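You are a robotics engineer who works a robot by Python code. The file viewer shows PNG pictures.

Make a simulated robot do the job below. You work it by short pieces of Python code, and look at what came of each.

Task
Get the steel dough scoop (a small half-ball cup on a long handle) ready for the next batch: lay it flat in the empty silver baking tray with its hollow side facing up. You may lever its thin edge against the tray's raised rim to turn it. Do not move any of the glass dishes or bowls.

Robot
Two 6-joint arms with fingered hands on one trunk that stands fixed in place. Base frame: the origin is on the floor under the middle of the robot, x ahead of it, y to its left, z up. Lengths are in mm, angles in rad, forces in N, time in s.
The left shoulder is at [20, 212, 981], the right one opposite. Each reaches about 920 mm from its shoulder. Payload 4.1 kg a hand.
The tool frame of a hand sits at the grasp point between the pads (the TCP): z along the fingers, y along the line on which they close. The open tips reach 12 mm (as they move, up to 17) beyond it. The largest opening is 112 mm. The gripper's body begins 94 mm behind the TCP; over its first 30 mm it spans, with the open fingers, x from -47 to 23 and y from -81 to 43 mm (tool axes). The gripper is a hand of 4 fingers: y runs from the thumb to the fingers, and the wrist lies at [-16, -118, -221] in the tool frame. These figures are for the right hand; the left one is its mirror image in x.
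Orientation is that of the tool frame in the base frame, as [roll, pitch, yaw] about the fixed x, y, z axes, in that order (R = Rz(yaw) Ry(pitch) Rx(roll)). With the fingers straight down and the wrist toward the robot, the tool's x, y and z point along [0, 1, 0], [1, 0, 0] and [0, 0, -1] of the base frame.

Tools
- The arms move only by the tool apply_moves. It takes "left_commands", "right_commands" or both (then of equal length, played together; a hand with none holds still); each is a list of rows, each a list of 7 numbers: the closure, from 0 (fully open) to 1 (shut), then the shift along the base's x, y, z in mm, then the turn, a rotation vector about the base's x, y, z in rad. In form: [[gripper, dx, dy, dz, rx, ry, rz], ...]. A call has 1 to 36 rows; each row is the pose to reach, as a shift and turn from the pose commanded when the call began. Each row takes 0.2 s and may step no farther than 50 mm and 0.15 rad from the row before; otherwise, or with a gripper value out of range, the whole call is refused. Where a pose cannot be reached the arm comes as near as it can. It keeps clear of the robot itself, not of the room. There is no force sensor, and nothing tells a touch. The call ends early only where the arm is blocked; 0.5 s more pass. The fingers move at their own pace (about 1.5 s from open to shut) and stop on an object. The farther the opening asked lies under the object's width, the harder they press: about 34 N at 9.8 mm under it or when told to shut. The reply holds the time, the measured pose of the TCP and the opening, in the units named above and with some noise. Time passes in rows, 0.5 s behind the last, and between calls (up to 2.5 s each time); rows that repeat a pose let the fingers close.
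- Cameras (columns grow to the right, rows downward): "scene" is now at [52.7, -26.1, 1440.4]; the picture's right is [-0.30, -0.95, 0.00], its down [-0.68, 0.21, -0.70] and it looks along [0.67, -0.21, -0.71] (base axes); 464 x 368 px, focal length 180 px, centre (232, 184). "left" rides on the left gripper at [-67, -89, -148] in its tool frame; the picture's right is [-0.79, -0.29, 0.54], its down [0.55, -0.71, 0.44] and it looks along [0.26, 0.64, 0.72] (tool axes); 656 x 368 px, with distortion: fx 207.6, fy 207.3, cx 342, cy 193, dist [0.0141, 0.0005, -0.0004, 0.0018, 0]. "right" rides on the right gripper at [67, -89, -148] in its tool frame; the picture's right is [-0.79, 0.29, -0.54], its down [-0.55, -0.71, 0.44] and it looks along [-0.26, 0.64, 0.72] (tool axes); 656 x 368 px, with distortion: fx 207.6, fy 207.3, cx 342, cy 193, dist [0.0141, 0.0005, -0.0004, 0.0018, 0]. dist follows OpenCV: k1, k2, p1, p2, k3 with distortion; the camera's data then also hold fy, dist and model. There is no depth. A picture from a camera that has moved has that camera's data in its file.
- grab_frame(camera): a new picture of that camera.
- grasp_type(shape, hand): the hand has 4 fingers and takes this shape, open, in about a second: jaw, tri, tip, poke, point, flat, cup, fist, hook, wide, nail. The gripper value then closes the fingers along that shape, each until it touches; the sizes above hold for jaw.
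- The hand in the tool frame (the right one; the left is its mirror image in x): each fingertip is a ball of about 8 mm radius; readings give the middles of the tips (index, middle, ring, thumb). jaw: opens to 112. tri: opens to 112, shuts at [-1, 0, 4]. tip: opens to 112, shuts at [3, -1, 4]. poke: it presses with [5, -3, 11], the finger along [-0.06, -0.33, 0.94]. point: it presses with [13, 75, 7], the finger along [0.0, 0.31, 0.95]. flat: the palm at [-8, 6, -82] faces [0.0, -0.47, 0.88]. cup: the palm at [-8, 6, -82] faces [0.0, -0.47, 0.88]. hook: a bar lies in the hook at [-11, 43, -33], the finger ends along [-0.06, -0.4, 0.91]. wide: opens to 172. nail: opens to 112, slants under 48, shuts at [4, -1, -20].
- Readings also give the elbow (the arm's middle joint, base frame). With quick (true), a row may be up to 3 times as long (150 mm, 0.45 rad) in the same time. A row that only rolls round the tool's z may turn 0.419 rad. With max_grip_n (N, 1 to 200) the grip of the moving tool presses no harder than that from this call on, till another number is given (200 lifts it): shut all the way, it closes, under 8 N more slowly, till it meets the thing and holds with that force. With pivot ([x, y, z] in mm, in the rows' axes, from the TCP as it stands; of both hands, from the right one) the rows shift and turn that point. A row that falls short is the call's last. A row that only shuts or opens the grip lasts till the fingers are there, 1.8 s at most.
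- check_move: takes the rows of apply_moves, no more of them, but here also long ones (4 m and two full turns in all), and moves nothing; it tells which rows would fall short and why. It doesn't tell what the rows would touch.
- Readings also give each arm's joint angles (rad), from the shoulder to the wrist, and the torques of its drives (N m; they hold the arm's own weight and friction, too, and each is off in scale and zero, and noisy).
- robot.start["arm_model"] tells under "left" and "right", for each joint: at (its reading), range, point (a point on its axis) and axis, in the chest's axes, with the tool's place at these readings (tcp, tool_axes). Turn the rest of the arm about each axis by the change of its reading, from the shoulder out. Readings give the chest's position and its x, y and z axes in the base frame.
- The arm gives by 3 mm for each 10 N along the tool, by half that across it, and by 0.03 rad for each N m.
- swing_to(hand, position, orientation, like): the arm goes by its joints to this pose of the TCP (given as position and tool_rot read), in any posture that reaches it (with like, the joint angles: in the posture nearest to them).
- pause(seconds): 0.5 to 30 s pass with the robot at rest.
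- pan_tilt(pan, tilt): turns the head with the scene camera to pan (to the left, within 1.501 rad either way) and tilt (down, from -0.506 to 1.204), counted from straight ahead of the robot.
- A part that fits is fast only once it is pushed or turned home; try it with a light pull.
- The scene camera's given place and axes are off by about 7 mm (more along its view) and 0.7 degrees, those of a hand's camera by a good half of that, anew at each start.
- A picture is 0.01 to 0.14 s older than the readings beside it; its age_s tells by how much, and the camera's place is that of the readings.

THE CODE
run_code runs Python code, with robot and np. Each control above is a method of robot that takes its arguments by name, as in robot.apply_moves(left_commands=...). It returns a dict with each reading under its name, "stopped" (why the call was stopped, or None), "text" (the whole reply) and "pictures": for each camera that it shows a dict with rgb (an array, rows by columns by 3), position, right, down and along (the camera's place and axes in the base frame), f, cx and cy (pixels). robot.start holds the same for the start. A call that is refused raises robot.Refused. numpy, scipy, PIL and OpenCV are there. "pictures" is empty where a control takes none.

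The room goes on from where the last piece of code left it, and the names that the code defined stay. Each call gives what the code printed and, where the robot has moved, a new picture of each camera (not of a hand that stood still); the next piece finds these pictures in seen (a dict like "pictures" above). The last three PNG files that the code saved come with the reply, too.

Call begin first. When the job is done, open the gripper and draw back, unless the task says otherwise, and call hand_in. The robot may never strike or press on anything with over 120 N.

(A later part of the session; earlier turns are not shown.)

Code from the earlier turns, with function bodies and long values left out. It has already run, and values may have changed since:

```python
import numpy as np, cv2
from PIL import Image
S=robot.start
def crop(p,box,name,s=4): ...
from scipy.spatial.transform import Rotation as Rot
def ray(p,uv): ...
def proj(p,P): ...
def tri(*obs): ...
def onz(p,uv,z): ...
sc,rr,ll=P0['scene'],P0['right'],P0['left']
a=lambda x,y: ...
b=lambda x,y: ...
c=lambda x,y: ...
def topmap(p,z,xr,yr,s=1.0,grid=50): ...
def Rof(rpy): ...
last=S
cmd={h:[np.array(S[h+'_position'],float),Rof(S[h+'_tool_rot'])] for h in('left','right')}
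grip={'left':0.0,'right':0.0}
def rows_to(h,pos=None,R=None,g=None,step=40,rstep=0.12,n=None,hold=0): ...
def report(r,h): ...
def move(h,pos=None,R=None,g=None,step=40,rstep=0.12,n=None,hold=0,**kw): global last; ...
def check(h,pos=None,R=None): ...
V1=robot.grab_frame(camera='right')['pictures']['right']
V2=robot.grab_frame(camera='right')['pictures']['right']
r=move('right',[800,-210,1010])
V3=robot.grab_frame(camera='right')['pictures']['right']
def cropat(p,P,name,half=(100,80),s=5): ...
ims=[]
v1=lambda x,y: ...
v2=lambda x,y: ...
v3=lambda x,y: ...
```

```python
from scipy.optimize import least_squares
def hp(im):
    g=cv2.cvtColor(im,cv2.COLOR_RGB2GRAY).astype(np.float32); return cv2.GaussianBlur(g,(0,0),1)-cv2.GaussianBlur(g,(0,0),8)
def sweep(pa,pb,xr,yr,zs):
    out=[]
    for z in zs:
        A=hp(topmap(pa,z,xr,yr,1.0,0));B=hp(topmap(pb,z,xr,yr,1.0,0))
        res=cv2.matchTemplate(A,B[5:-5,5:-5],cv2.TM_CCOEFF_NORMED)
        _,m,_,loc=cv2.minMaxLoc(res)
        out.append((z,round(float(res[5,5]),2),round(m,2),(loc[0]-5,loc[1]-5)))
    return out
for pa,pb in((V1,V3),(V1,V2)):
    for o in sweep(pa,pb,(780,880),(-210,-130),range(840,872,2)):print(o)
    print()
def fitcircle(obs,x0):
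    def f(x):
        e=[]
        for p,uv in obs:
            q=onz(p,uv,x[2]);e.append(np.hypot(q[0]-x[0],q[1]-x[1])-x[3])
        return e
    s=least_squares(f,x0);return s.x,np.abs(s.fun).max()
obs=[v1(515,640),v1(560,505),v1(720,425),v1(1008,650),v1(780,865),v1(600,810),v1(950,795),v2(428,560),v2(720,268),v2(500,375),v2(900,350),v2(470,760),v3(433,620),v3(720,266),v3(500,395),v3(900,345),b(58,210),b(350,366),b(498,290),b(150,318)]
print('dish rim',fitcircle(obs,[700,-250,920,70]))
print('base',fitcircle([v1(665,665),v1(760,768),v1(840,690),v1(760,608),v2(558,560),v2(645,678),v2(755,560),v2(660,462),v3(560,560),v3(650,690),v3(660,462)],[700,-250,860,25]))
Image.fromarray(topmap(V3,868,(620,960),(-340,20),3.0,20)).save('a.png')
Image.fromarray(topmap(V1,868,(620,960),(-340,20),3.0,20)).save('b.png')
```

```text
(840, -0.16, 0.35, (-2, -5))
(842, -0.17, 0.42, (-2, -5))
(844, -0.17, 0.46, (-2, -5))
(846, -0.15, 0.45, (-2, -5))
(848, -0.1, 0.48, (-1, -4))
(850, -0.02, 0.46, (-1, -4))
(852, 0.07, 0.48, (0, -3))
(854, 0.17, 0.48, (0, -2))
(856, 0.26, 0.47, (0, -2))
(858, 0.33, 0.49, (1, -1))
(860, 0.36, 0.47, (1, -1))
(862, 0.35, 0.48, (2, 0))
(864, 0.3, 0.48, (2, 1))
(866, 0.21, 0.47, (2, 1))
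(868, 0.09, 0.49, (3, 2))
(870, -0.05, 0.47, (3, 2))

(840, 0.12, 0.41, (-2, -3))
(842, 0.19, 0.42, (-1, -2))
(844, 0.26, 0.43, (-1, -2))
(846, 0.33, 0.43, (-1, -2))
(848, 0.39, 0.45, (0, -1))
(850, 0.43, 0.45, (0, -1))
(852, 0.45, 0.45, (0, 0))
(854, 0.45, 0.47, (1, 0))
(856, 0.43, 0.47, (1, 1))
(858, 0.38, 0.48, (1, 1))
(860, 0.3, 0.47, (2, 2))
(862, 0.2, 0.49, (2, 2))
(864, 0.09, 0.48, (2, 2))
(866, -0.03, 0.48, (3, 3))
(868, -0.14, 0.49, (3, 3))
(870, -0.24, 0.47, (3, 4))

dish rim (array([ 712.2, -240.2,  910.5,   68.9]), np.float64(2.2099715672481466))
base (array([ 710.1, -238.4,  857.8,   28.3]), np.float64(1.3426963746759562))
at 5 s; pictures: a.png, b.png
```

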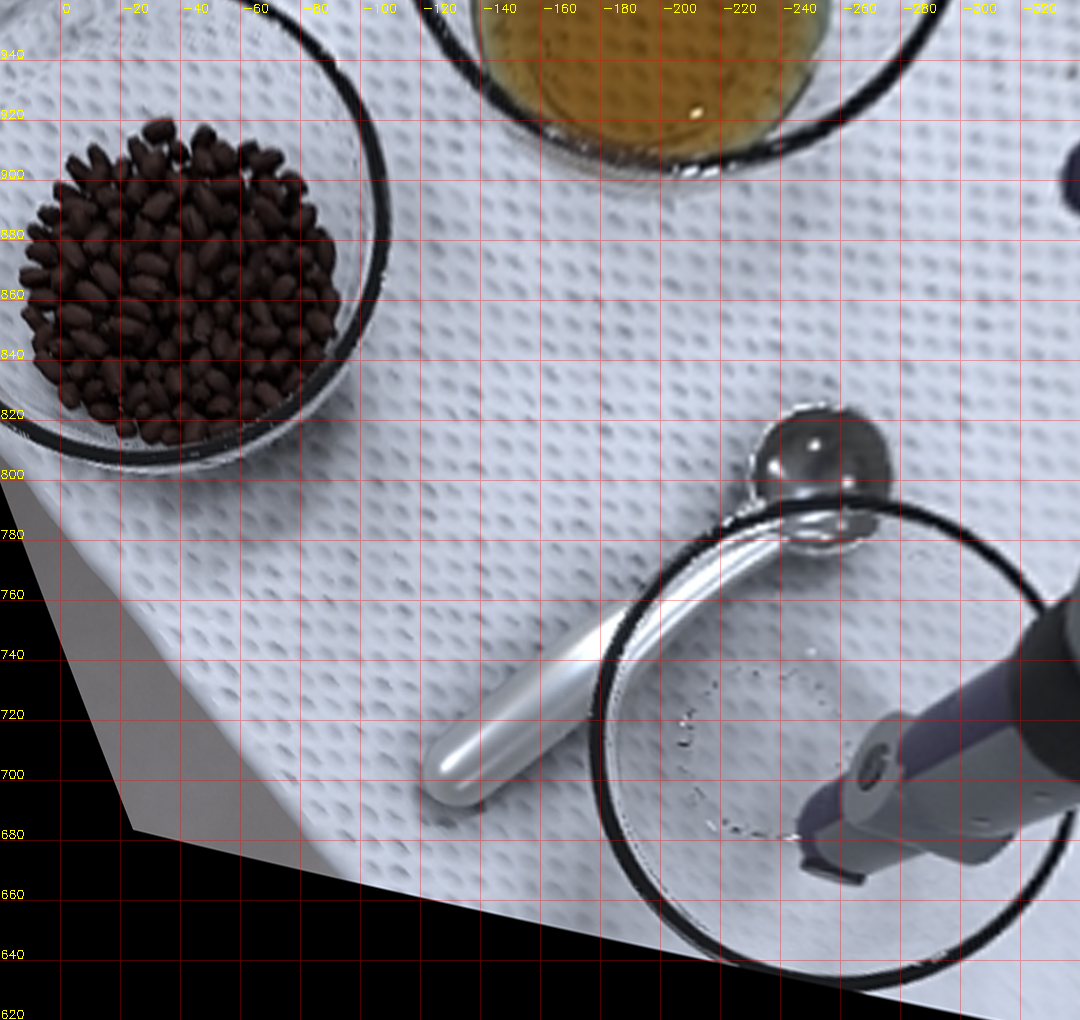

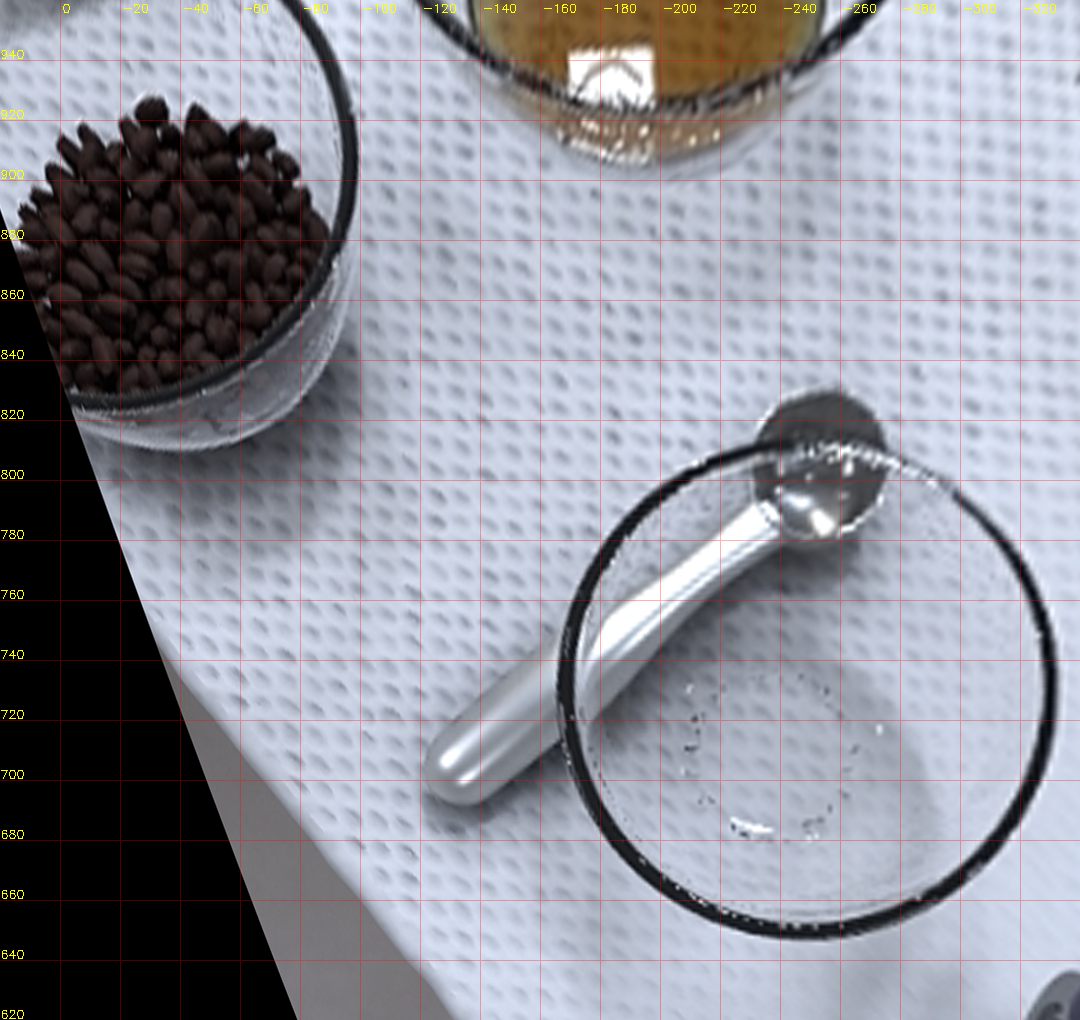

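```python
H=np.array([703,-131.5,870.]);C=np.array([800,-251,876.])
u=C-H;u[2]=0;u/=np.linalg.norm(u);k=np.array([0,0,1.]);n=np.cross(k,u)
print(u*100,n*100)
def Rgrasp(u,th,roll=0):
    n=np.cross(k,u);z=np.sin(th)*u-np.cos(th)*k;y=n;x=np.cross(y,z)
    return Rot.from_rotvec(u*roll)*Rot.from_matrix(np.stack([x,y,z],1))
Rg=Rgrasp(u,np.radians(20))
r=move('right',[690,-220,1020])
V4=robot.grab_frame(camera='right')['pictures']['right']
check('right',H+u*0+k*130,Rg)
```

```text
[ 63.  -77.6   0. ] [77.6 63.  -0. ]
right t 6.4 pos [688.4, -220.1, 1020.2] rot [3.136, -0.001, 1.098] w 111.3 stopped None
   err [-1.6 -0.1  0.2] rot err(mrad) [-2.3 -4.5  1. ] q [-0.276, 0.723, 0.0, 1.218, -0.944, 0.946, 1.121] tau [-7.5, -18.46, -0.13, -7.14, -1.39, -0.42, 0.16]
every row is in reach
right fingertips at the last pose, as now bent (base frame): [[745.0, -84.0, 993.0], [759.0, -100.0, 1000.0], [772.0, -116.0, 1012.0], [653.0, -172.0, 999.0]]
at 6 s; pictures: scene, right
```

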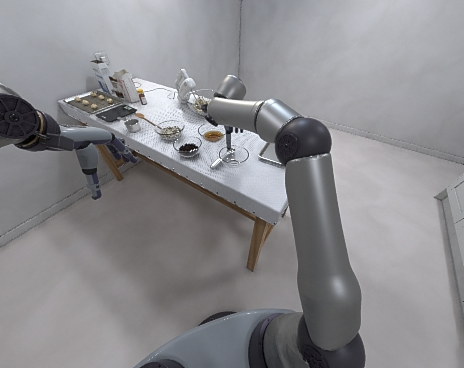

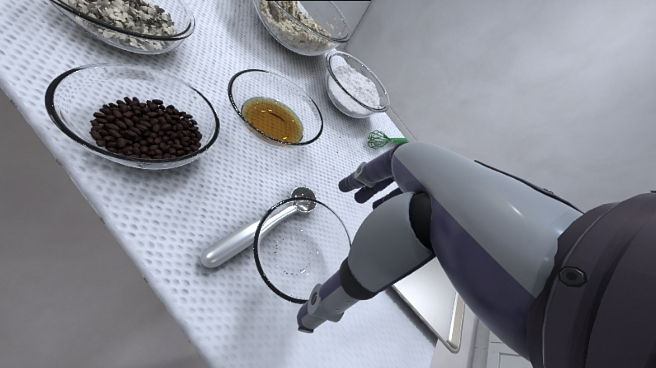

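```python
r=move('right',H+k*130,Rg)
V5=robot.grab_frame(camera='right')['pictures']['right']
r=robot.grasp_type(shape='tri',hand='right');print(r['right_fingertips'],r['right_width'])
r=move('right',g=0.58,hold=3);print(r['right_fingertips'])
V6=robot.grab_frame(camera='right')['pictures']['right']
crop(V6,(150,80,500,360),'a.png',3.5)
crop(robot.grab_frame(camera='scene')['pictures']['scene'],(160,70,320,200),'b.png',6)
```

```text
right t 9.1 pos [702.0, -130.3, 999.9] rot [3.139, 0.348, 2.252] w 111.3 stopped None
   err [-1.   1.2 -0.1] rot err(mrad) [ 2.4 -1.2  0.2] q [-0.325, 0.745, 0.0, 1.236, -0.565, 0.588, -0.22] tau [-7.94, -19.57, -0.12, -6.96, -0.91, -1.11, 0.17]
[[12.0, 63.0, 4.1], [-10.9, 64.4, 4.4], [-26.6, -19.1, -37.9], [0.6, -64.1, 1.7]] 111.6
right t 12.2 pos [701.9, -130.3, 1000.1] rot [3.141, 0.348, 2.253] w 45.3 stopped None
   err [-1.1  1.2  0.1] rot err(mrad) [1.2 0.2 0.6] q [-0.325, 0.745, 0.0, 1.236, -0.567, 0.588, -0.216] tau [-7.47, -19.18, -0.2, -7.0, -1.03, -0.95, 0.18]
[[8.4, 30.8, 4.3], [-11.1, 31.6, 5.3], [-26.5, -20.8, -44.9], [-0.1, -32.4, 4.6]]
at 12 s; pictures: scene, right, a.png, b.png
```

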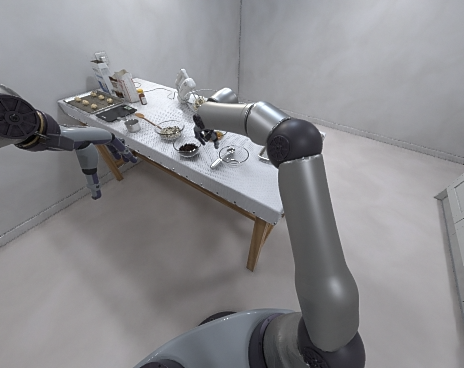

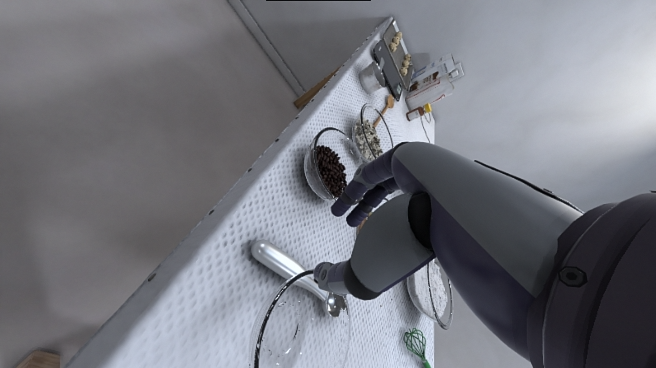

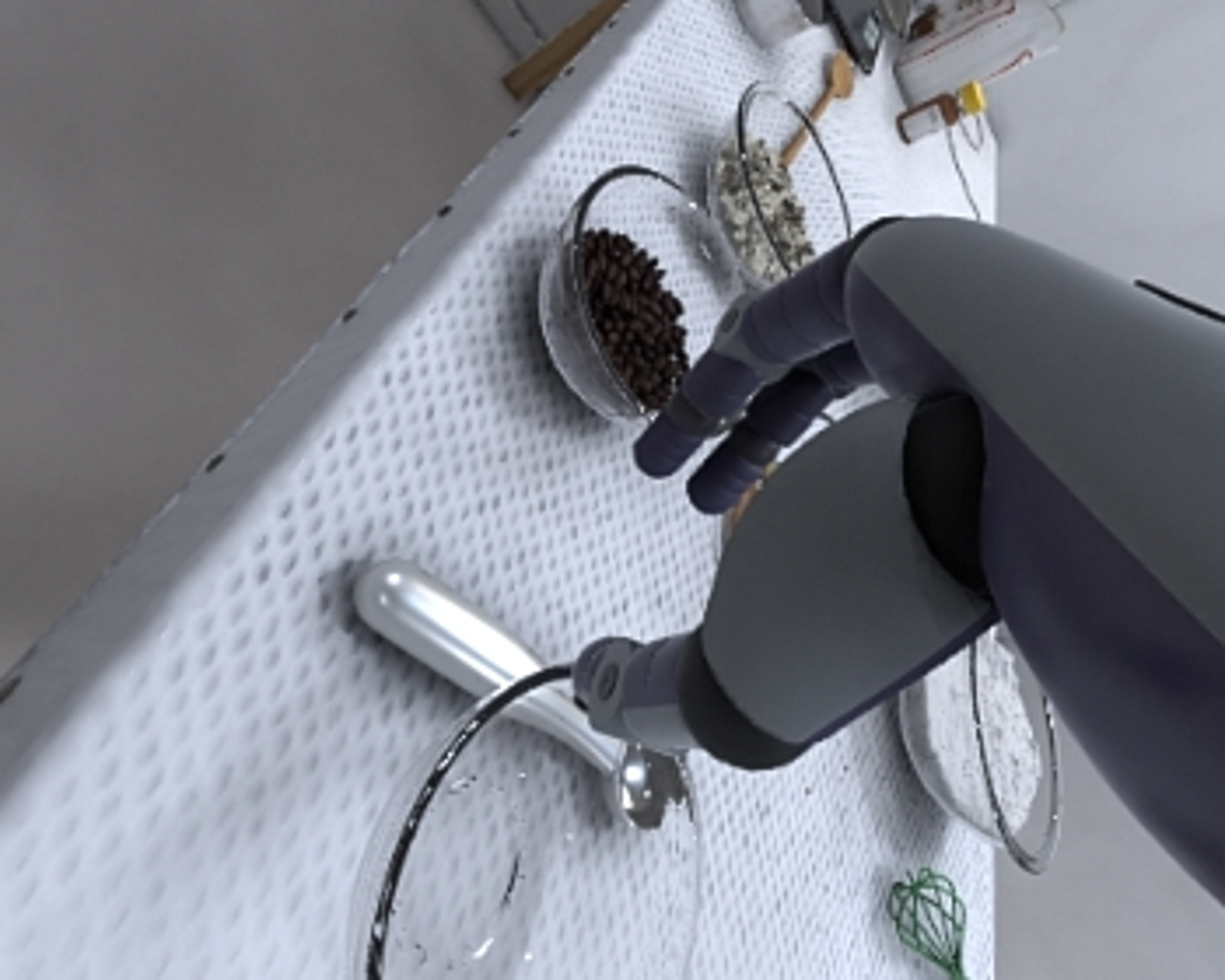

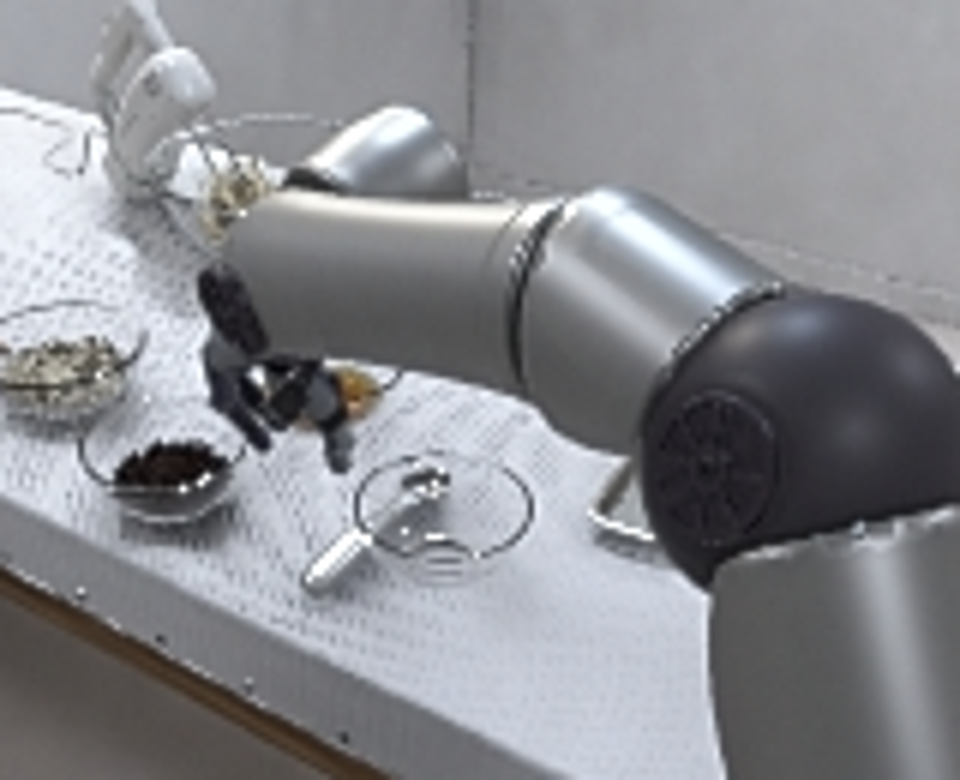

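```python
views=[V1,V2,V3,V4,V5,V6]
hm=np.zeros((368,656),np.uint8)
cv2.fillPoly(hm,[np.array([[325,185],[395,135],[480,150],[656,180],[656,368],[520,368],[435,270],[370,310],[290,345],[290,300],[310,255],[345,240],[325,215]])],255)
def masktop(p,z,xr,yr,s):
    q=dict(p);q['rgb']=np.dstack([255-hm]*3);m=topmap(q,z,xr,yr,s,0)[...,0]>250
    return m
xr=(560,1000);yr=(-420,0);z0=856;s=1.5
T=[hp(topmap(p,z0,xr,yr,s,0)) for p in views];M=[masktop(p,z0,xr,yr,s) for p in views]
def w(i,j):return np.array([xr[1]-i/s,yr[1]-j/s,z0])
cands=[(770,-110),(790,-140),(810,-170),(840,-180),(850,-220),(860,-270),(740,-90),(850,-310),(880,-340),(800,-330),(660,-140),(630,-170),(610,-210),(820,-140),(765,-135)]
tracks=[]
for (x,y) in cands:
    i=int((xr[1]-x)*s);j=int((yr[1]-y)*s);h=27;m=13
    ref=3
    if not M[ref][i-h:i+h,j-h:j+h].all():continue
    tr={ref:proj(views[ref],w(i,j))[0]};msg=[]
    for v in range(len(views)):
        if v==ref or not M[v][i-h-m:i+h+m,j-h-m:j+h+m].all():continue
        res=cv2.matchTemplate(T[v][i-h-m:i+h+m,j-h-m:j+h+m],T[ref][i-h:i+h,j-h:j+h],cv2.TM_CCOEFF_NORMED)
        _,mx,_,loc=cv2.minMaxLoc(res)
        r2=res.copy();cv2.circle(r2,loc,4,-1,-1);m2=r2.max()
        msg.append((v,round(mx,2),round(float(m2),2),round((loc[1]-m)/s,1),round((loc[0]-m)/s,1)))
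        if mx>0.6 and mx-m2>0.04: tr[v]=proj(views[v],w(i+loc[1]-m,j+loc[0]-m))[0]
    print((x,y),msg);tracks.append(tr)
Image.fromarray(np.hstack([topmap(V4,z0,xr,yr,s,50),topmap(V5,z0,xr,yr,s,50)])).save('a.png')
```

```text
(770, -110) [(0, 0.97, 0.83, -0.7, 0.0), (1, 0.98, 0.83, -1.3, -1.3), (2, 0.98, 0.81, 0.7, -0.7), (4, 0.97, 0.82, -0.7, 0.7), (5, 0.98, 0.83, 0.0, 1.3)]
(790, -140) [(0, 0.98, 0.83, -0.7, 0.0), (1, 0.98, 0.84, -1.3, -1.3), (2, 0.97, 0.83, 0.7, -0.7), (4, 0.97, 0.84, -0.7, 0.7), (5, 0.96, 0.83, 0.0, 1.3)]
(810, -170) [(0, 0.84, 0.84, -1.3, -8.7), (1, 0.97, 0.86, -1.3, -1.3), (2, 0.97, 0.85, 0.7, -0.7)]
(840, -180) [(0, 0.98, 0.81, -0.7, 0.0), (1, 0.97, 0.82, -1.3, -1.3), (2, 0.97, 0.85, 1.3, -0.7)]
(850, -220) [(0, 0.97, 0.87, -0.7, 0.0), (1, 0.97, 0.86, -1.3, -1.3), (2, 0.96, 0.86, 1.3, -0.7)]
(860, -270) [(0, 0.95, 0.84, -0.7, 0.0), (1, 0.95, 0.83, -1.3, -1.3), (2, 0.95, 0.84, 0.7, -0.7)]
(740, -90) [(0, 0.97, 0.87, -0.7, 0.0), (1, 0.97, 0.84, -1.3, -0.7), (2, 0.97, 0.87, 0.7, -0.7), (4, 0.97, 0.86, -0.7, 0.7), (5, 0.98, 0.87, 0.0, 1.3)]
(660, -140) [(0, 0.98, 0.81, -0.7, 0.0), (4, 0.98, 0.8, -0.7, 1.3), (5, 0.97, 0.8, 0.0, 2.0)]
(630, -170) [(0, 0.92, 0.77, -0.7, 0.0), (4, 0.92, 0.75, -0.7, 1.3), (5, 0.92, 0.76, -0.7, 1.3)]
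(610, -210) [(0, 0.76, 0.59, -0.7, 0.0)]
(820, -140) [(0, 0.97, 0.81, -0.7, 0.0), (1, 0.97, 0.82, -1.3, -1.3), (2, 0.97, 0.81, 1.3, 0.0)]
(765, -135) [(0, 0.98, 0.8, -0.7, 0.0), (1, 0.98, 0.83, -1.3, -1.3), (2, 0.98, 0.82, 0.7, -0.7), (4, 0.97, 0.79, -0.7, 0.7), (5, 0.97, 0.82, 0.0, 1.3)]
at 12 s; pictures: a.png
```

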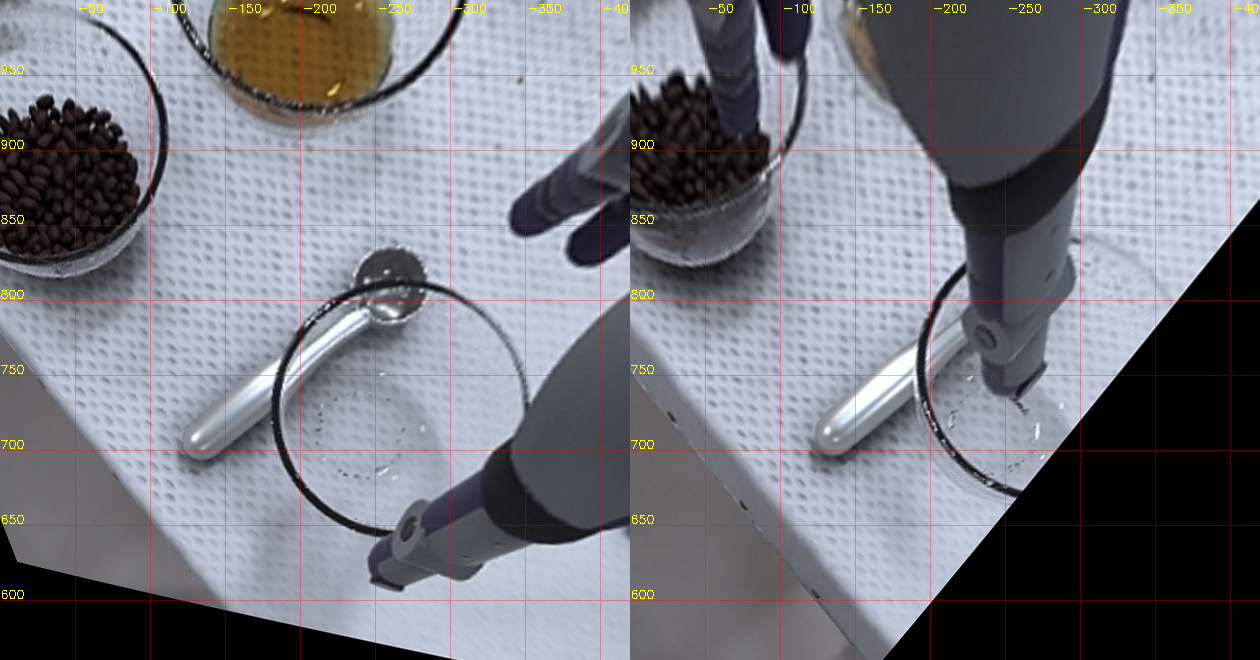

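```python
def toolpose(r,h='right'): return np.array(r[h+'_position'],float),Rof(r[h+'_tool_rot'])
g=robot.grab_frame(camera='right');V6=g['pictures']['right'];tp,tR=toolpose(g)
tips=np.array(g['right_fingertips']);uv=proj(V6,tp+tR.apply(tips));print((uv+.5-[150,80])*3.5)
v6=lambda x,y:(V6,(150+x/3.5-.5,80+y/3.5-.5))
def ontoolx(p,uv,x):
    o,d=ray(p,uv);o=tR.inv().apply(o-tp);d=tR.inv().apply(d);return o+d*(x-o[0])/d[0]
for nm,q in (('ip',(605,685)),('ip outer',(600,732)),('prox outer',(670,752)),('mcp outer',(760,770)),('mcp outer2',(810,745)),('mc outer',(900,690)),('mc out2',(990,620)),('mc inner',(740,510)),('mcp inner',(700,630))):
    print(nm,[ontoolx(*v6(*q),x) for x in (8,0,-10)])
print('handle end ball',tri(v1(322,665),v2(185,615),v3(172,660),v6(392,597)))
# handle silhouettes
for p,nm in ((V4,'a.png'),(V5,'b.png'),(V1,'c.png')):
    im=topmap(p,869,(670,840),(-290,-100),5.0,10);Image.fromarray(im).save(nm)
```

```text
Traceback (most recent call last):
  File "code11", line 3, in <module>
    g=robot.grab_frame(camera='right');V6=g['pictures']['right'];tp,tR=toolpose(g)
                                                                       ~~~~~~~~^^^
  File "code11", line 2, in toolpose
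    def toolpose(r,h='right'): return np.array(r[h+'_position'],float),Rof(r[h+'_tool_rot'])
                                               ~^^^^^^^^^^^^^^^
KeyError: 'right_position'
at 12 s; pictures: none, as the robot has not moved
```

```python
tp,tR=toolpose(last)
tips=np.array(last['right_fingertips']);uv=proj(V6,tp+tR.apply(tips));print((uv+.5-[150,80])*3.5)
v6=lambda x,y:(V6,(150+x/3.5-.5,80+y/3.5-.5))
def ontoolx(p,uv,x):
    o,d=ray(p,uv);o=tR.inv().apply(o-tp);d=tR.inv().apply(d);return o+d*(x-o[0])/d[0]
for nm,q in (('ip',(605,685)),('ip outer',(600,732)),('prox outer',(670,752)),('mcp outer',(760,770)),('mcp outer2',(810,745)),('mc outer',(900,690)),('mc out2',(990,620)),('mc inner',(740,510)),('mcp inner',(700,630))):
    print(nm,[ontoolx(*v6(*q),x) for x in (8,0,-10)])
print('handle end ball',tri(v1(322,665),v2(185,615),v3(172,660),v6(392,597)))
for p,nm in ((V4,'a.png'),(V5,'b.png'),(V1,'c.png')):
    im=topmap(p,869,(670,840),(-290,-100),5.0,10);Image.fromarray(im).save(nm)
```

```text
[[670.4 442.9]
 [723.  478.6]
 [869.7 637.7]
 [618.9 672.9]]
ip [array([  8. , -41.2,  -9.1]), array([  0. , -34.5,   9.5]), array([-10. , -26.2,  32.9])]
ip outer [array([  8. , -51.1, -14.5]), array([  0. , -45.8,   3.5]), array([-10. , -39.2,  26. ])]
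prox outer [array([  8. , -57. , -42.2]), array([  0. , -52.5, -27.9]), array([-10. , -46.9, -10.1])]
mcp outer [array([  8. , -61.1, -65.9]), array([  0. , -57.2, -54.8]), array([-10. , -52.3, -41. ])]
mcp outer2 [array([  8. , -58.8, -74.8]), array([  0. , -54.5, -64.9]), array([-10. , -49.2, -52.6])]
mc outer [array([  8. , -53.9, -88.5]), array([  0. , -49. , -80.5]), array([-10. , -42.9, -70.5])]
mc out2 [array([   8. ,  -48. , -100.3]), array([  0. , -42.3, -93.8]), array([-10. , -35.2, -85.8])]
mc inner [array([  8. , -10.9, -42.9]), array([  0. ,  -0.2, -28.7]), array([-10. ,  13.2, -11. ])]
mcp inner [array([  8. , -36. , -40.7]), array([  0. , -28.7, -26.3]), array([-10. , -19.6,  -8.2])]
handle end ball (array([ 702. , -132. ,  873.3]), array([0.5, 2.2, 1.8, 3.6]))
at 12 s; pictures: a.png, b.png, c.png
```

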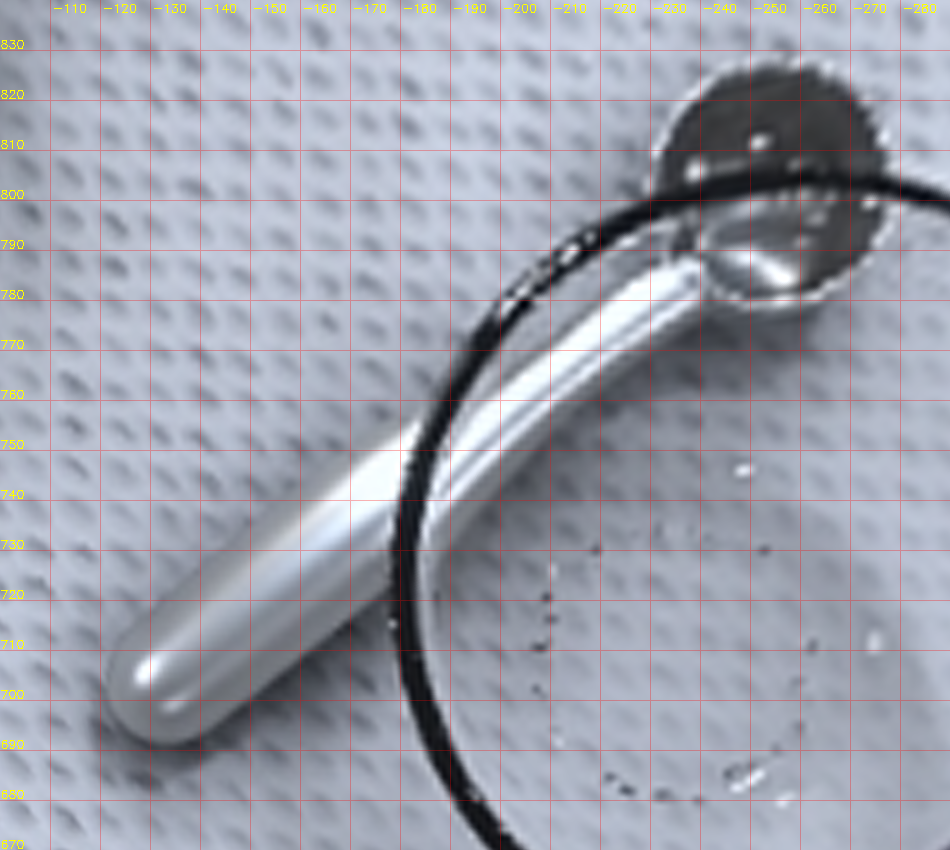

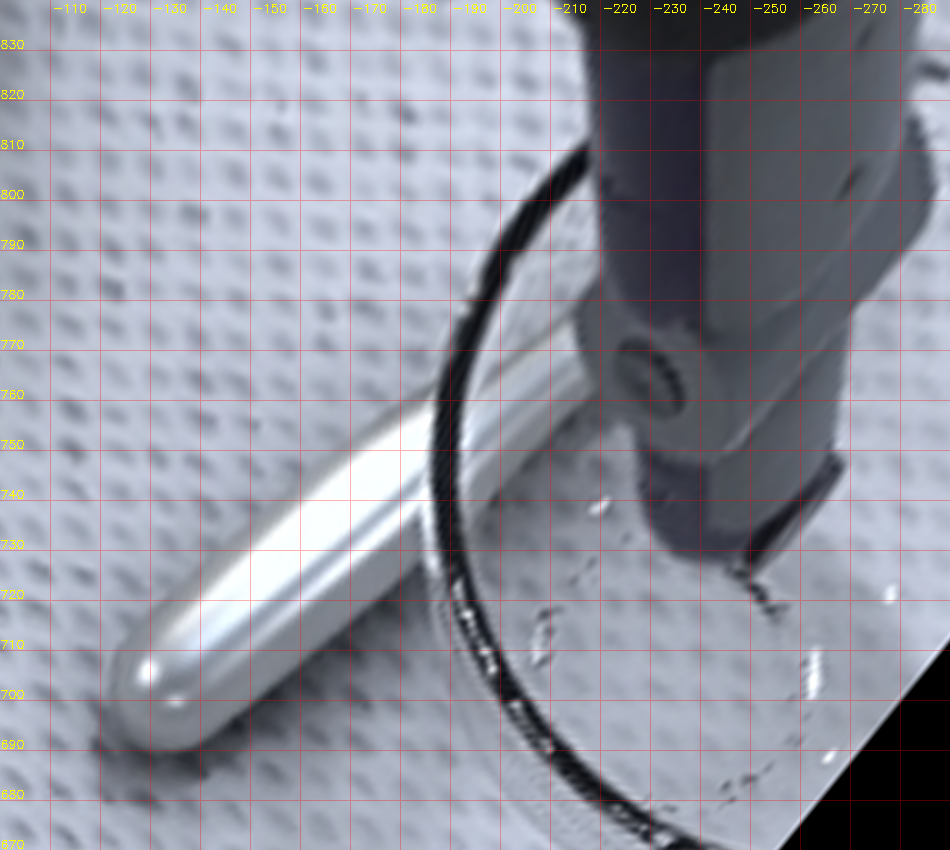

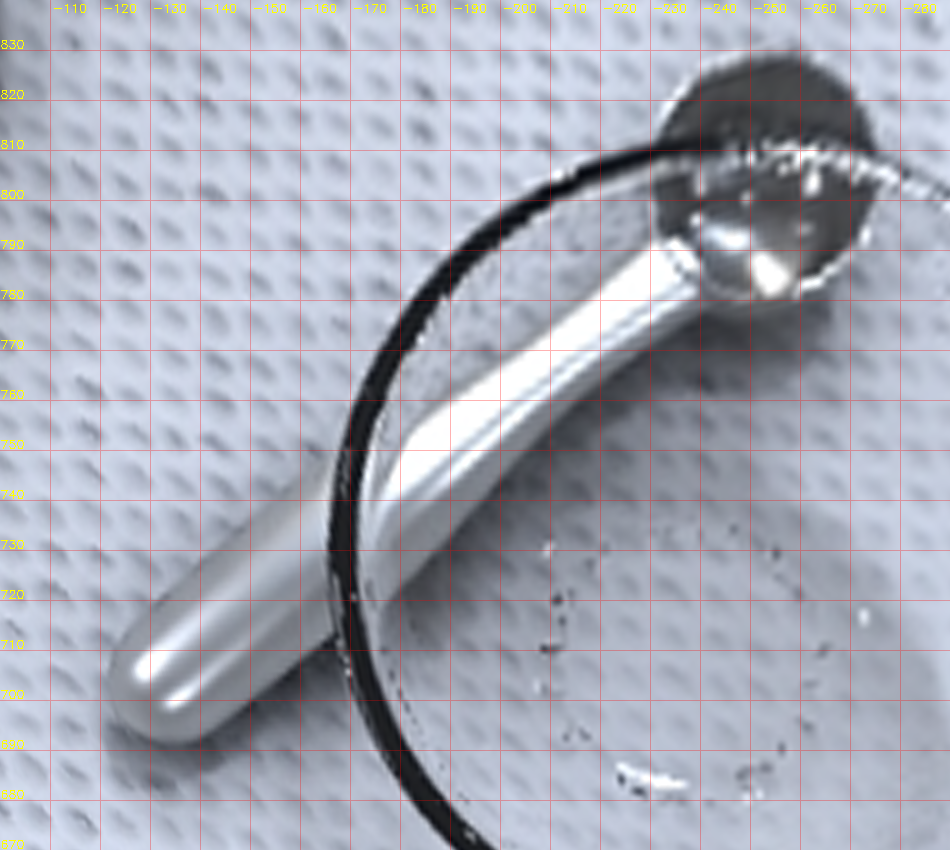

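```python
H=np.array([703.5,-133,0.]);u=np.array([0.632,-0.775,0]);u/=np.linalg.norm(u);n=np.cross(k,u)
Rg=Rgrasp(u,np.radians(23))
r=move('right',H-u*18+k*950,Rg,step=25)
r=move('right',H-u*12+k*900,Rg,step=15)
V7=robot.grab_frame(camera='right')['pictures']['right']
def draw(p,pts,box,name,s=4):
    im=np.array(Image.fromarray(p['rgb']).crop(box).resize((int((box[2]-box[0])*s),int((box[3]-box[1])*s)),Image.BICUBIC))
    for q in (proj(p,pts)+.5-box[:2])*s: cv2.circle(im,(int(q[0]),int(q[1])),3,(255,0,0),-1)
    Image.fromarray(im).save(name)
D=np.array([712.2,-240.2,910.5]);ring=[D+69*np.array([np.cos(t),np.sin(t),0]) for t in np.linspace(0,6.28,40)]
axis=[H+u*s_+k*869 for s_ in range(0,160,20)]
draw(V7,np.array(ring+axis),(200,140,480,368),'a.png')
```

```text
right t 13.3 pos [691.7, -119.1, 950.1] rot [-3.141, 0.401, 2.262] w 45.5 stopped None
   err [-0.4 -0.   0.1] rot err(mrad) [-0.   0.7  6.9] q [-0.298, 0.731, 0.0, 1.524, -1.009, 0.374, 0.204] tau [-7.43, -18.74, -0.3, -6.87, -0.85, -0.77, 0.19]
right t 14.6 pos [695.9, -123.9, 900.9] rot [-3.139, 0.401, 2.261] w 45.5 stopped None
   err [-0.  -0.2  0.9] rot err(mrad) [-1.2  2.1  5.1] q [-0.22, 0.782, 0.0, 1.613, -1.391, 0.269, 0.55] tau [-7.98, -19.98, -0.25, -6.48, -0.59, -0.58, 0.12]
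at 15 s; pictures: scene, right, a.png
```

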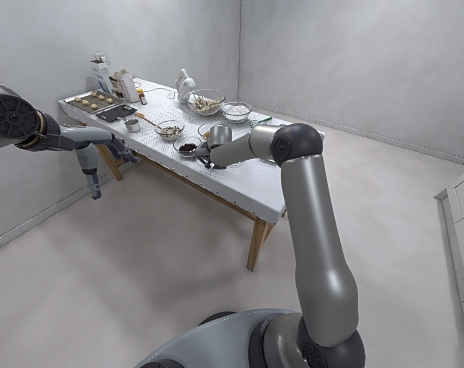

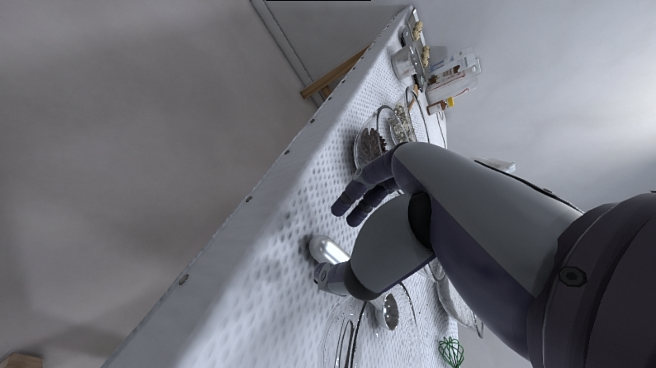

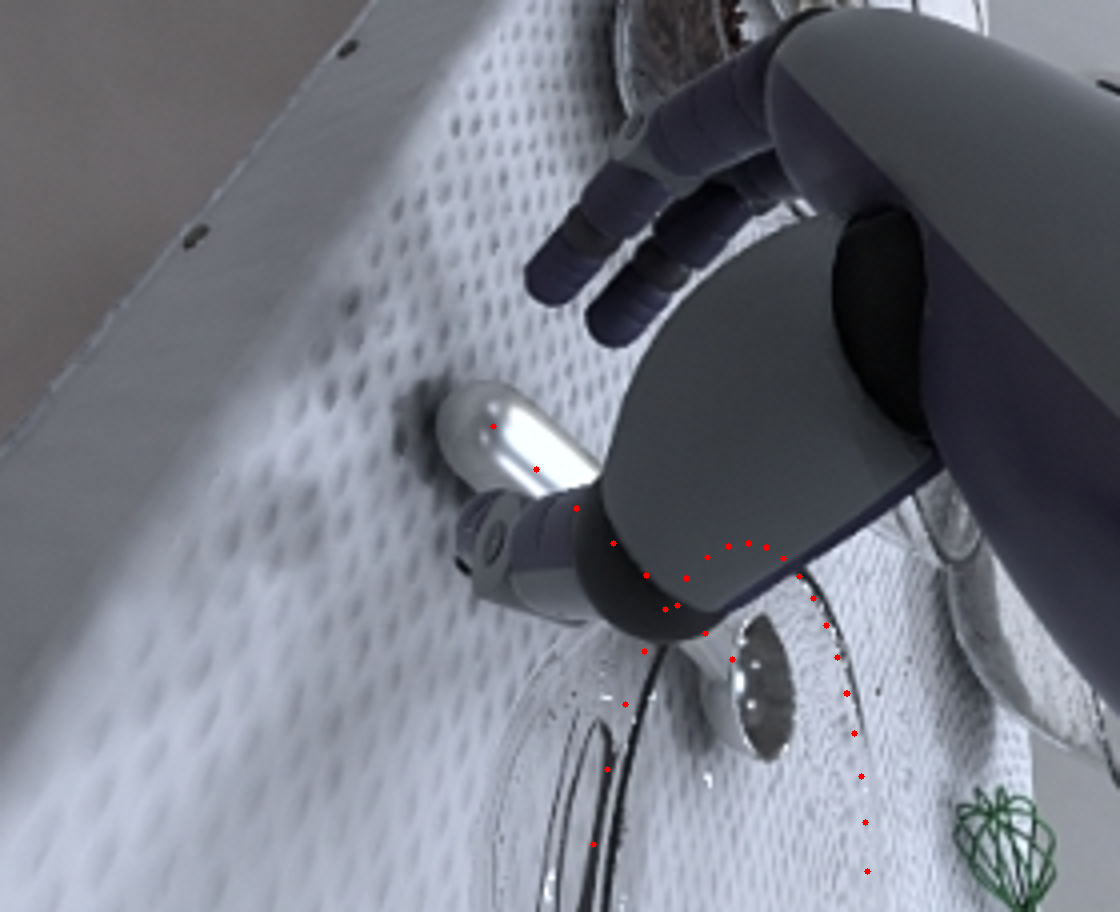

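```python
v7=lambda x,y:(V7,(200+x/4-.5,140+y/4-.5))
obs2=obs[:-4]+[v7(660,660),v7(628,780),v7(610,880),v7(815,585),v7(850,680),v6(520,686),v6(440,770),v6(390,880),v6(376,960)]
fc=fitcircle(obs2,[700,-250,920,70]);print(fc)
print(tri(v1(322,665),v2(185,615),v3(172,660),v6(392,597),v7(487,434)))
check('right',H+u*12+k*873,Rg)
r=move('right',H-u*10+k*880,Rg,step=8)
V8=robot.grab_frame(camera='right')['pictures']['right']
D=fc[0][:3];ring=[D+fc[0][3]*np.array([np.cos(t),np.sin(t),0]) for t in np.linspace(0,6.28,40)]
draw(V8,np.array(ring+axis),(250,150,450,368),'a.png',5)
```

```text
(array([ 711.2, -239. ,  914.5,   67.7]), np.float64(2.607777062623825))
(array([ 702.3, -132.3,  870. ]), array([1.5, 2.5, 2.2, 3.3, 2.4]))
every row is in reach
right fingertips at the last pose, as now bent (base frame): [[730.0, -117.0, 866.0], [742.0, -132.0, 874.0], [699.0, -161.0, 925.0], [686.0, -163.0, 871.0]]
right t 15.8 pos [695.6, -126.1, 879.6] rot [-3.141, 0.403, 2.261] w 45.5 stopped None
   err [-1.6 -0.8 -0.4] rot err(mrad) [-1.6 -0.6  5.9] q [-0.18, 0.801, 0.0, 1.642, -1.602, 0.237, 0.737] tau [-7.95, -19.86, -0.52, -6.67, -0.45, -0.2, 0.21]
at 16 s; pictures: scene, right, a.png
```

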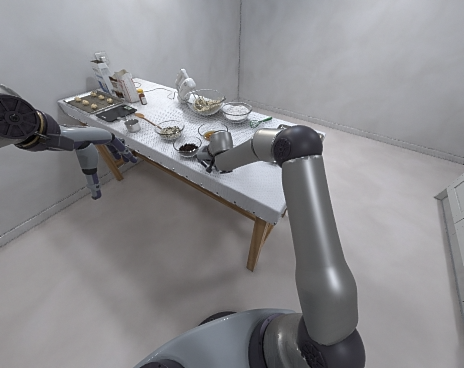

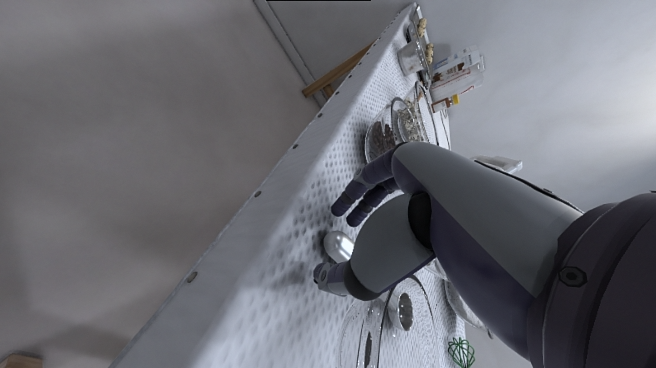

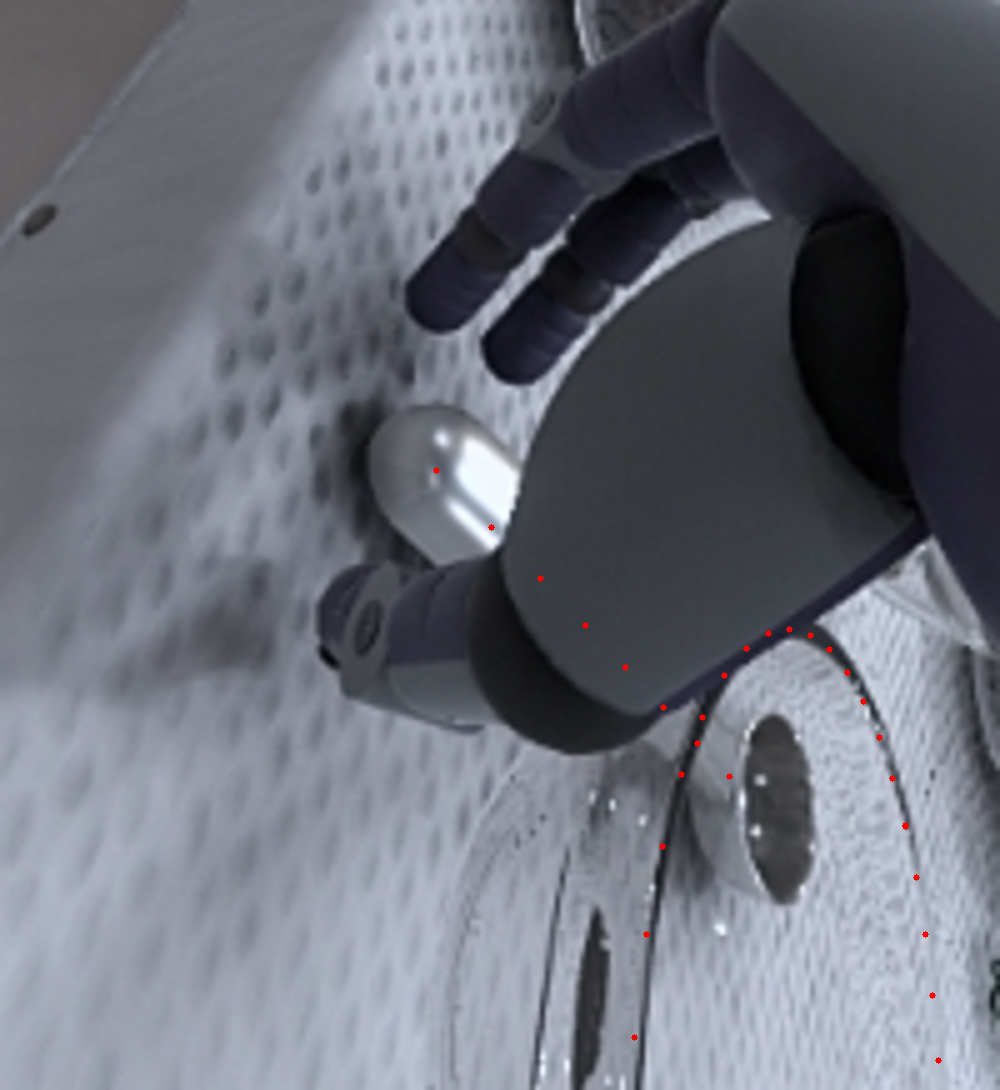

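```python
r=move('right',H-u*5+n*1.5+k*874,Rg,step=4)
r=move('right',H+u*10+n*1.5+k*874,Rg,step=4)
V9=robot.grab_frame(camera='right')['pictures']['right']
draw(V9,np.array(ring+axis),(250,150,450,368),'a.png',5)
tp,tR=toolpose(r);tw=tp+tR.apply(np.array(r['right_fingertips']));print([( (t-H)@u,(t-H)@n,t[2]) for t in tw.round(1)])
```

```text
right t 16.4 pos [700.7, -127.8, 877.4] rot [3.14, 0.4, 2.259] w 45.7 stopped None
   err [-0.8  0.4  3.4] rot err(mrad) [ 2.  -0.2  4.7] q [-0.171, 0.815, 0.0, 1.625, -1.6, 0.23, 0.73] tau [-6.18, -18.39, -0.48, -5.53, -0.4, -0.15, 0.13]
right t 17.5 pos [710.3, -139.5, 875.4] rot [3.136, 0.4, 2.259] w 46.2 stopped None
   err [-0.7  0.3  1.4] rot err(mrad) [ 4.4 -3.1  6.3] q [-0.162, 0.831, 0.0, 1.58, -1.482, 0.223, 0.6] tau [-6.15, -18.16, -0.04, -5.52, -0.35, -0.02, 0.1]
[(np.float64(3.079324557472533), np.float64(31.941317447308727), np.float64(868.3)), (np.float64(20.6340944708781), np.float64(31.948617268465224), np.float64(876.2)), (np.float64(16.44709705105832), np.float64(-19.864113335184868), np.float64(927.0)), (np.float64(11.237124693817481), np.float64(-30.84164438896855), np.float64(873.0))]
at 18 s; pictures: scene, right, a.png
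```

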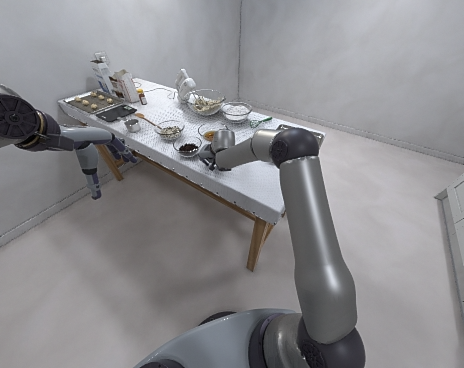

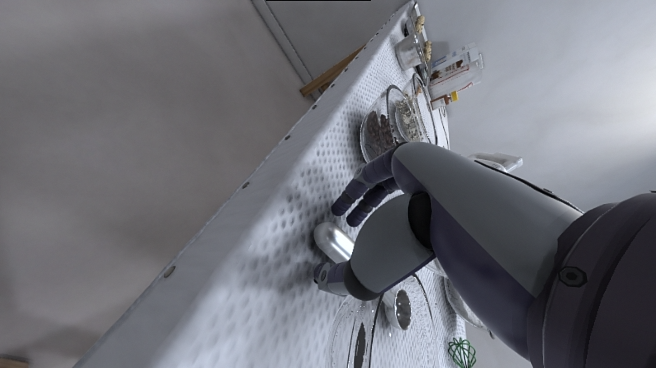

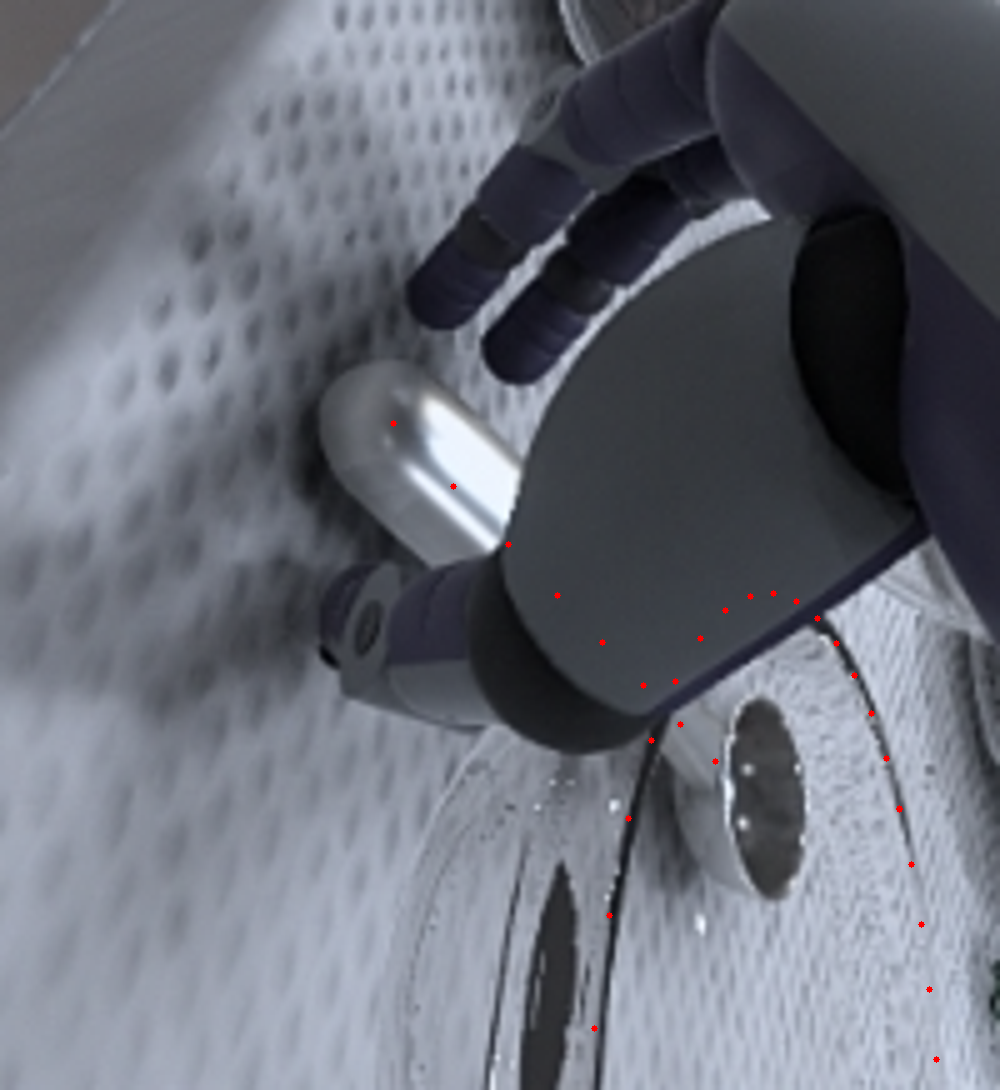

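```python
r=move('right',H+u*11.5+n*1.5+k*875.2,Rg)
r=move('right',g=0.72,hold=2,max_grip_n=6);print(r['right_fingertips'])
r=move('right',g=1.0,hold=3,max_grip_n=6);print(r['right_fingertips'])
V10=robot.grab_frame(camera='right')['pictures']['right']
draw(V10,np.array(ring+axis),(250,150,450,368),'a.png',5)
```

```text
right t 18.0 pos [709.7, -140.1, 877.5] rot [3.136, 0.398, 2.258] w 45.7 stopped None
   err [-2.2  0.9  2.3] rot err(mrad) [ 5.9 -1.8  5.3] q [-0.162, 0.829, 0.0, 1.576, -1.457, 0.225, 0.578] tau [-7.54, -18.83, -0.63, -6.11, -0.46, -0.22, 0.11]
right t 19.7 pos [710.3, -140.8, 876.4] rot [-3.14, 0.402, 2.258] w 32.5 stopped None
   err [-1.6  0.2  1.2] rot err(mrad) [-1.4  0.8  2.5] q [-0.164, 0.831, 0.0, 1.574, -1.454, 0.229, 0.572] tau [-7.32, -18.43, -0.42, -5.01, -0.51, -0.55, 0.22]
[[8.2, 23.7, 4.0], [-11.8, 23.6, 3.5], [-26.5, -20.8, -44.9], [-0.3, -24.4, 2.9]]
right t 21.4 pos [711.6, -141.4, 877.4] rot [3.14, 0.399, 2.26] w 20.8 stopped None
   err [-0.3 -0.4  2.2] rot err(mrad) [2.8 0.4 5.7] q [-0.164, 0.831, 0.0, 1.574, -1.456, 0.227, 0.574] tau [-6.1, -18.35, -0.02, -5.04, -0.35, -0.02, 0.21]
[[8.0, 17.4, 5.3], [-10.8, 18.1, 3.4], [-27.0, -23.5, -57.2], [0.2, -20.9, 3.1]]
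at 21 s; pictures: scene, right, a.png
```

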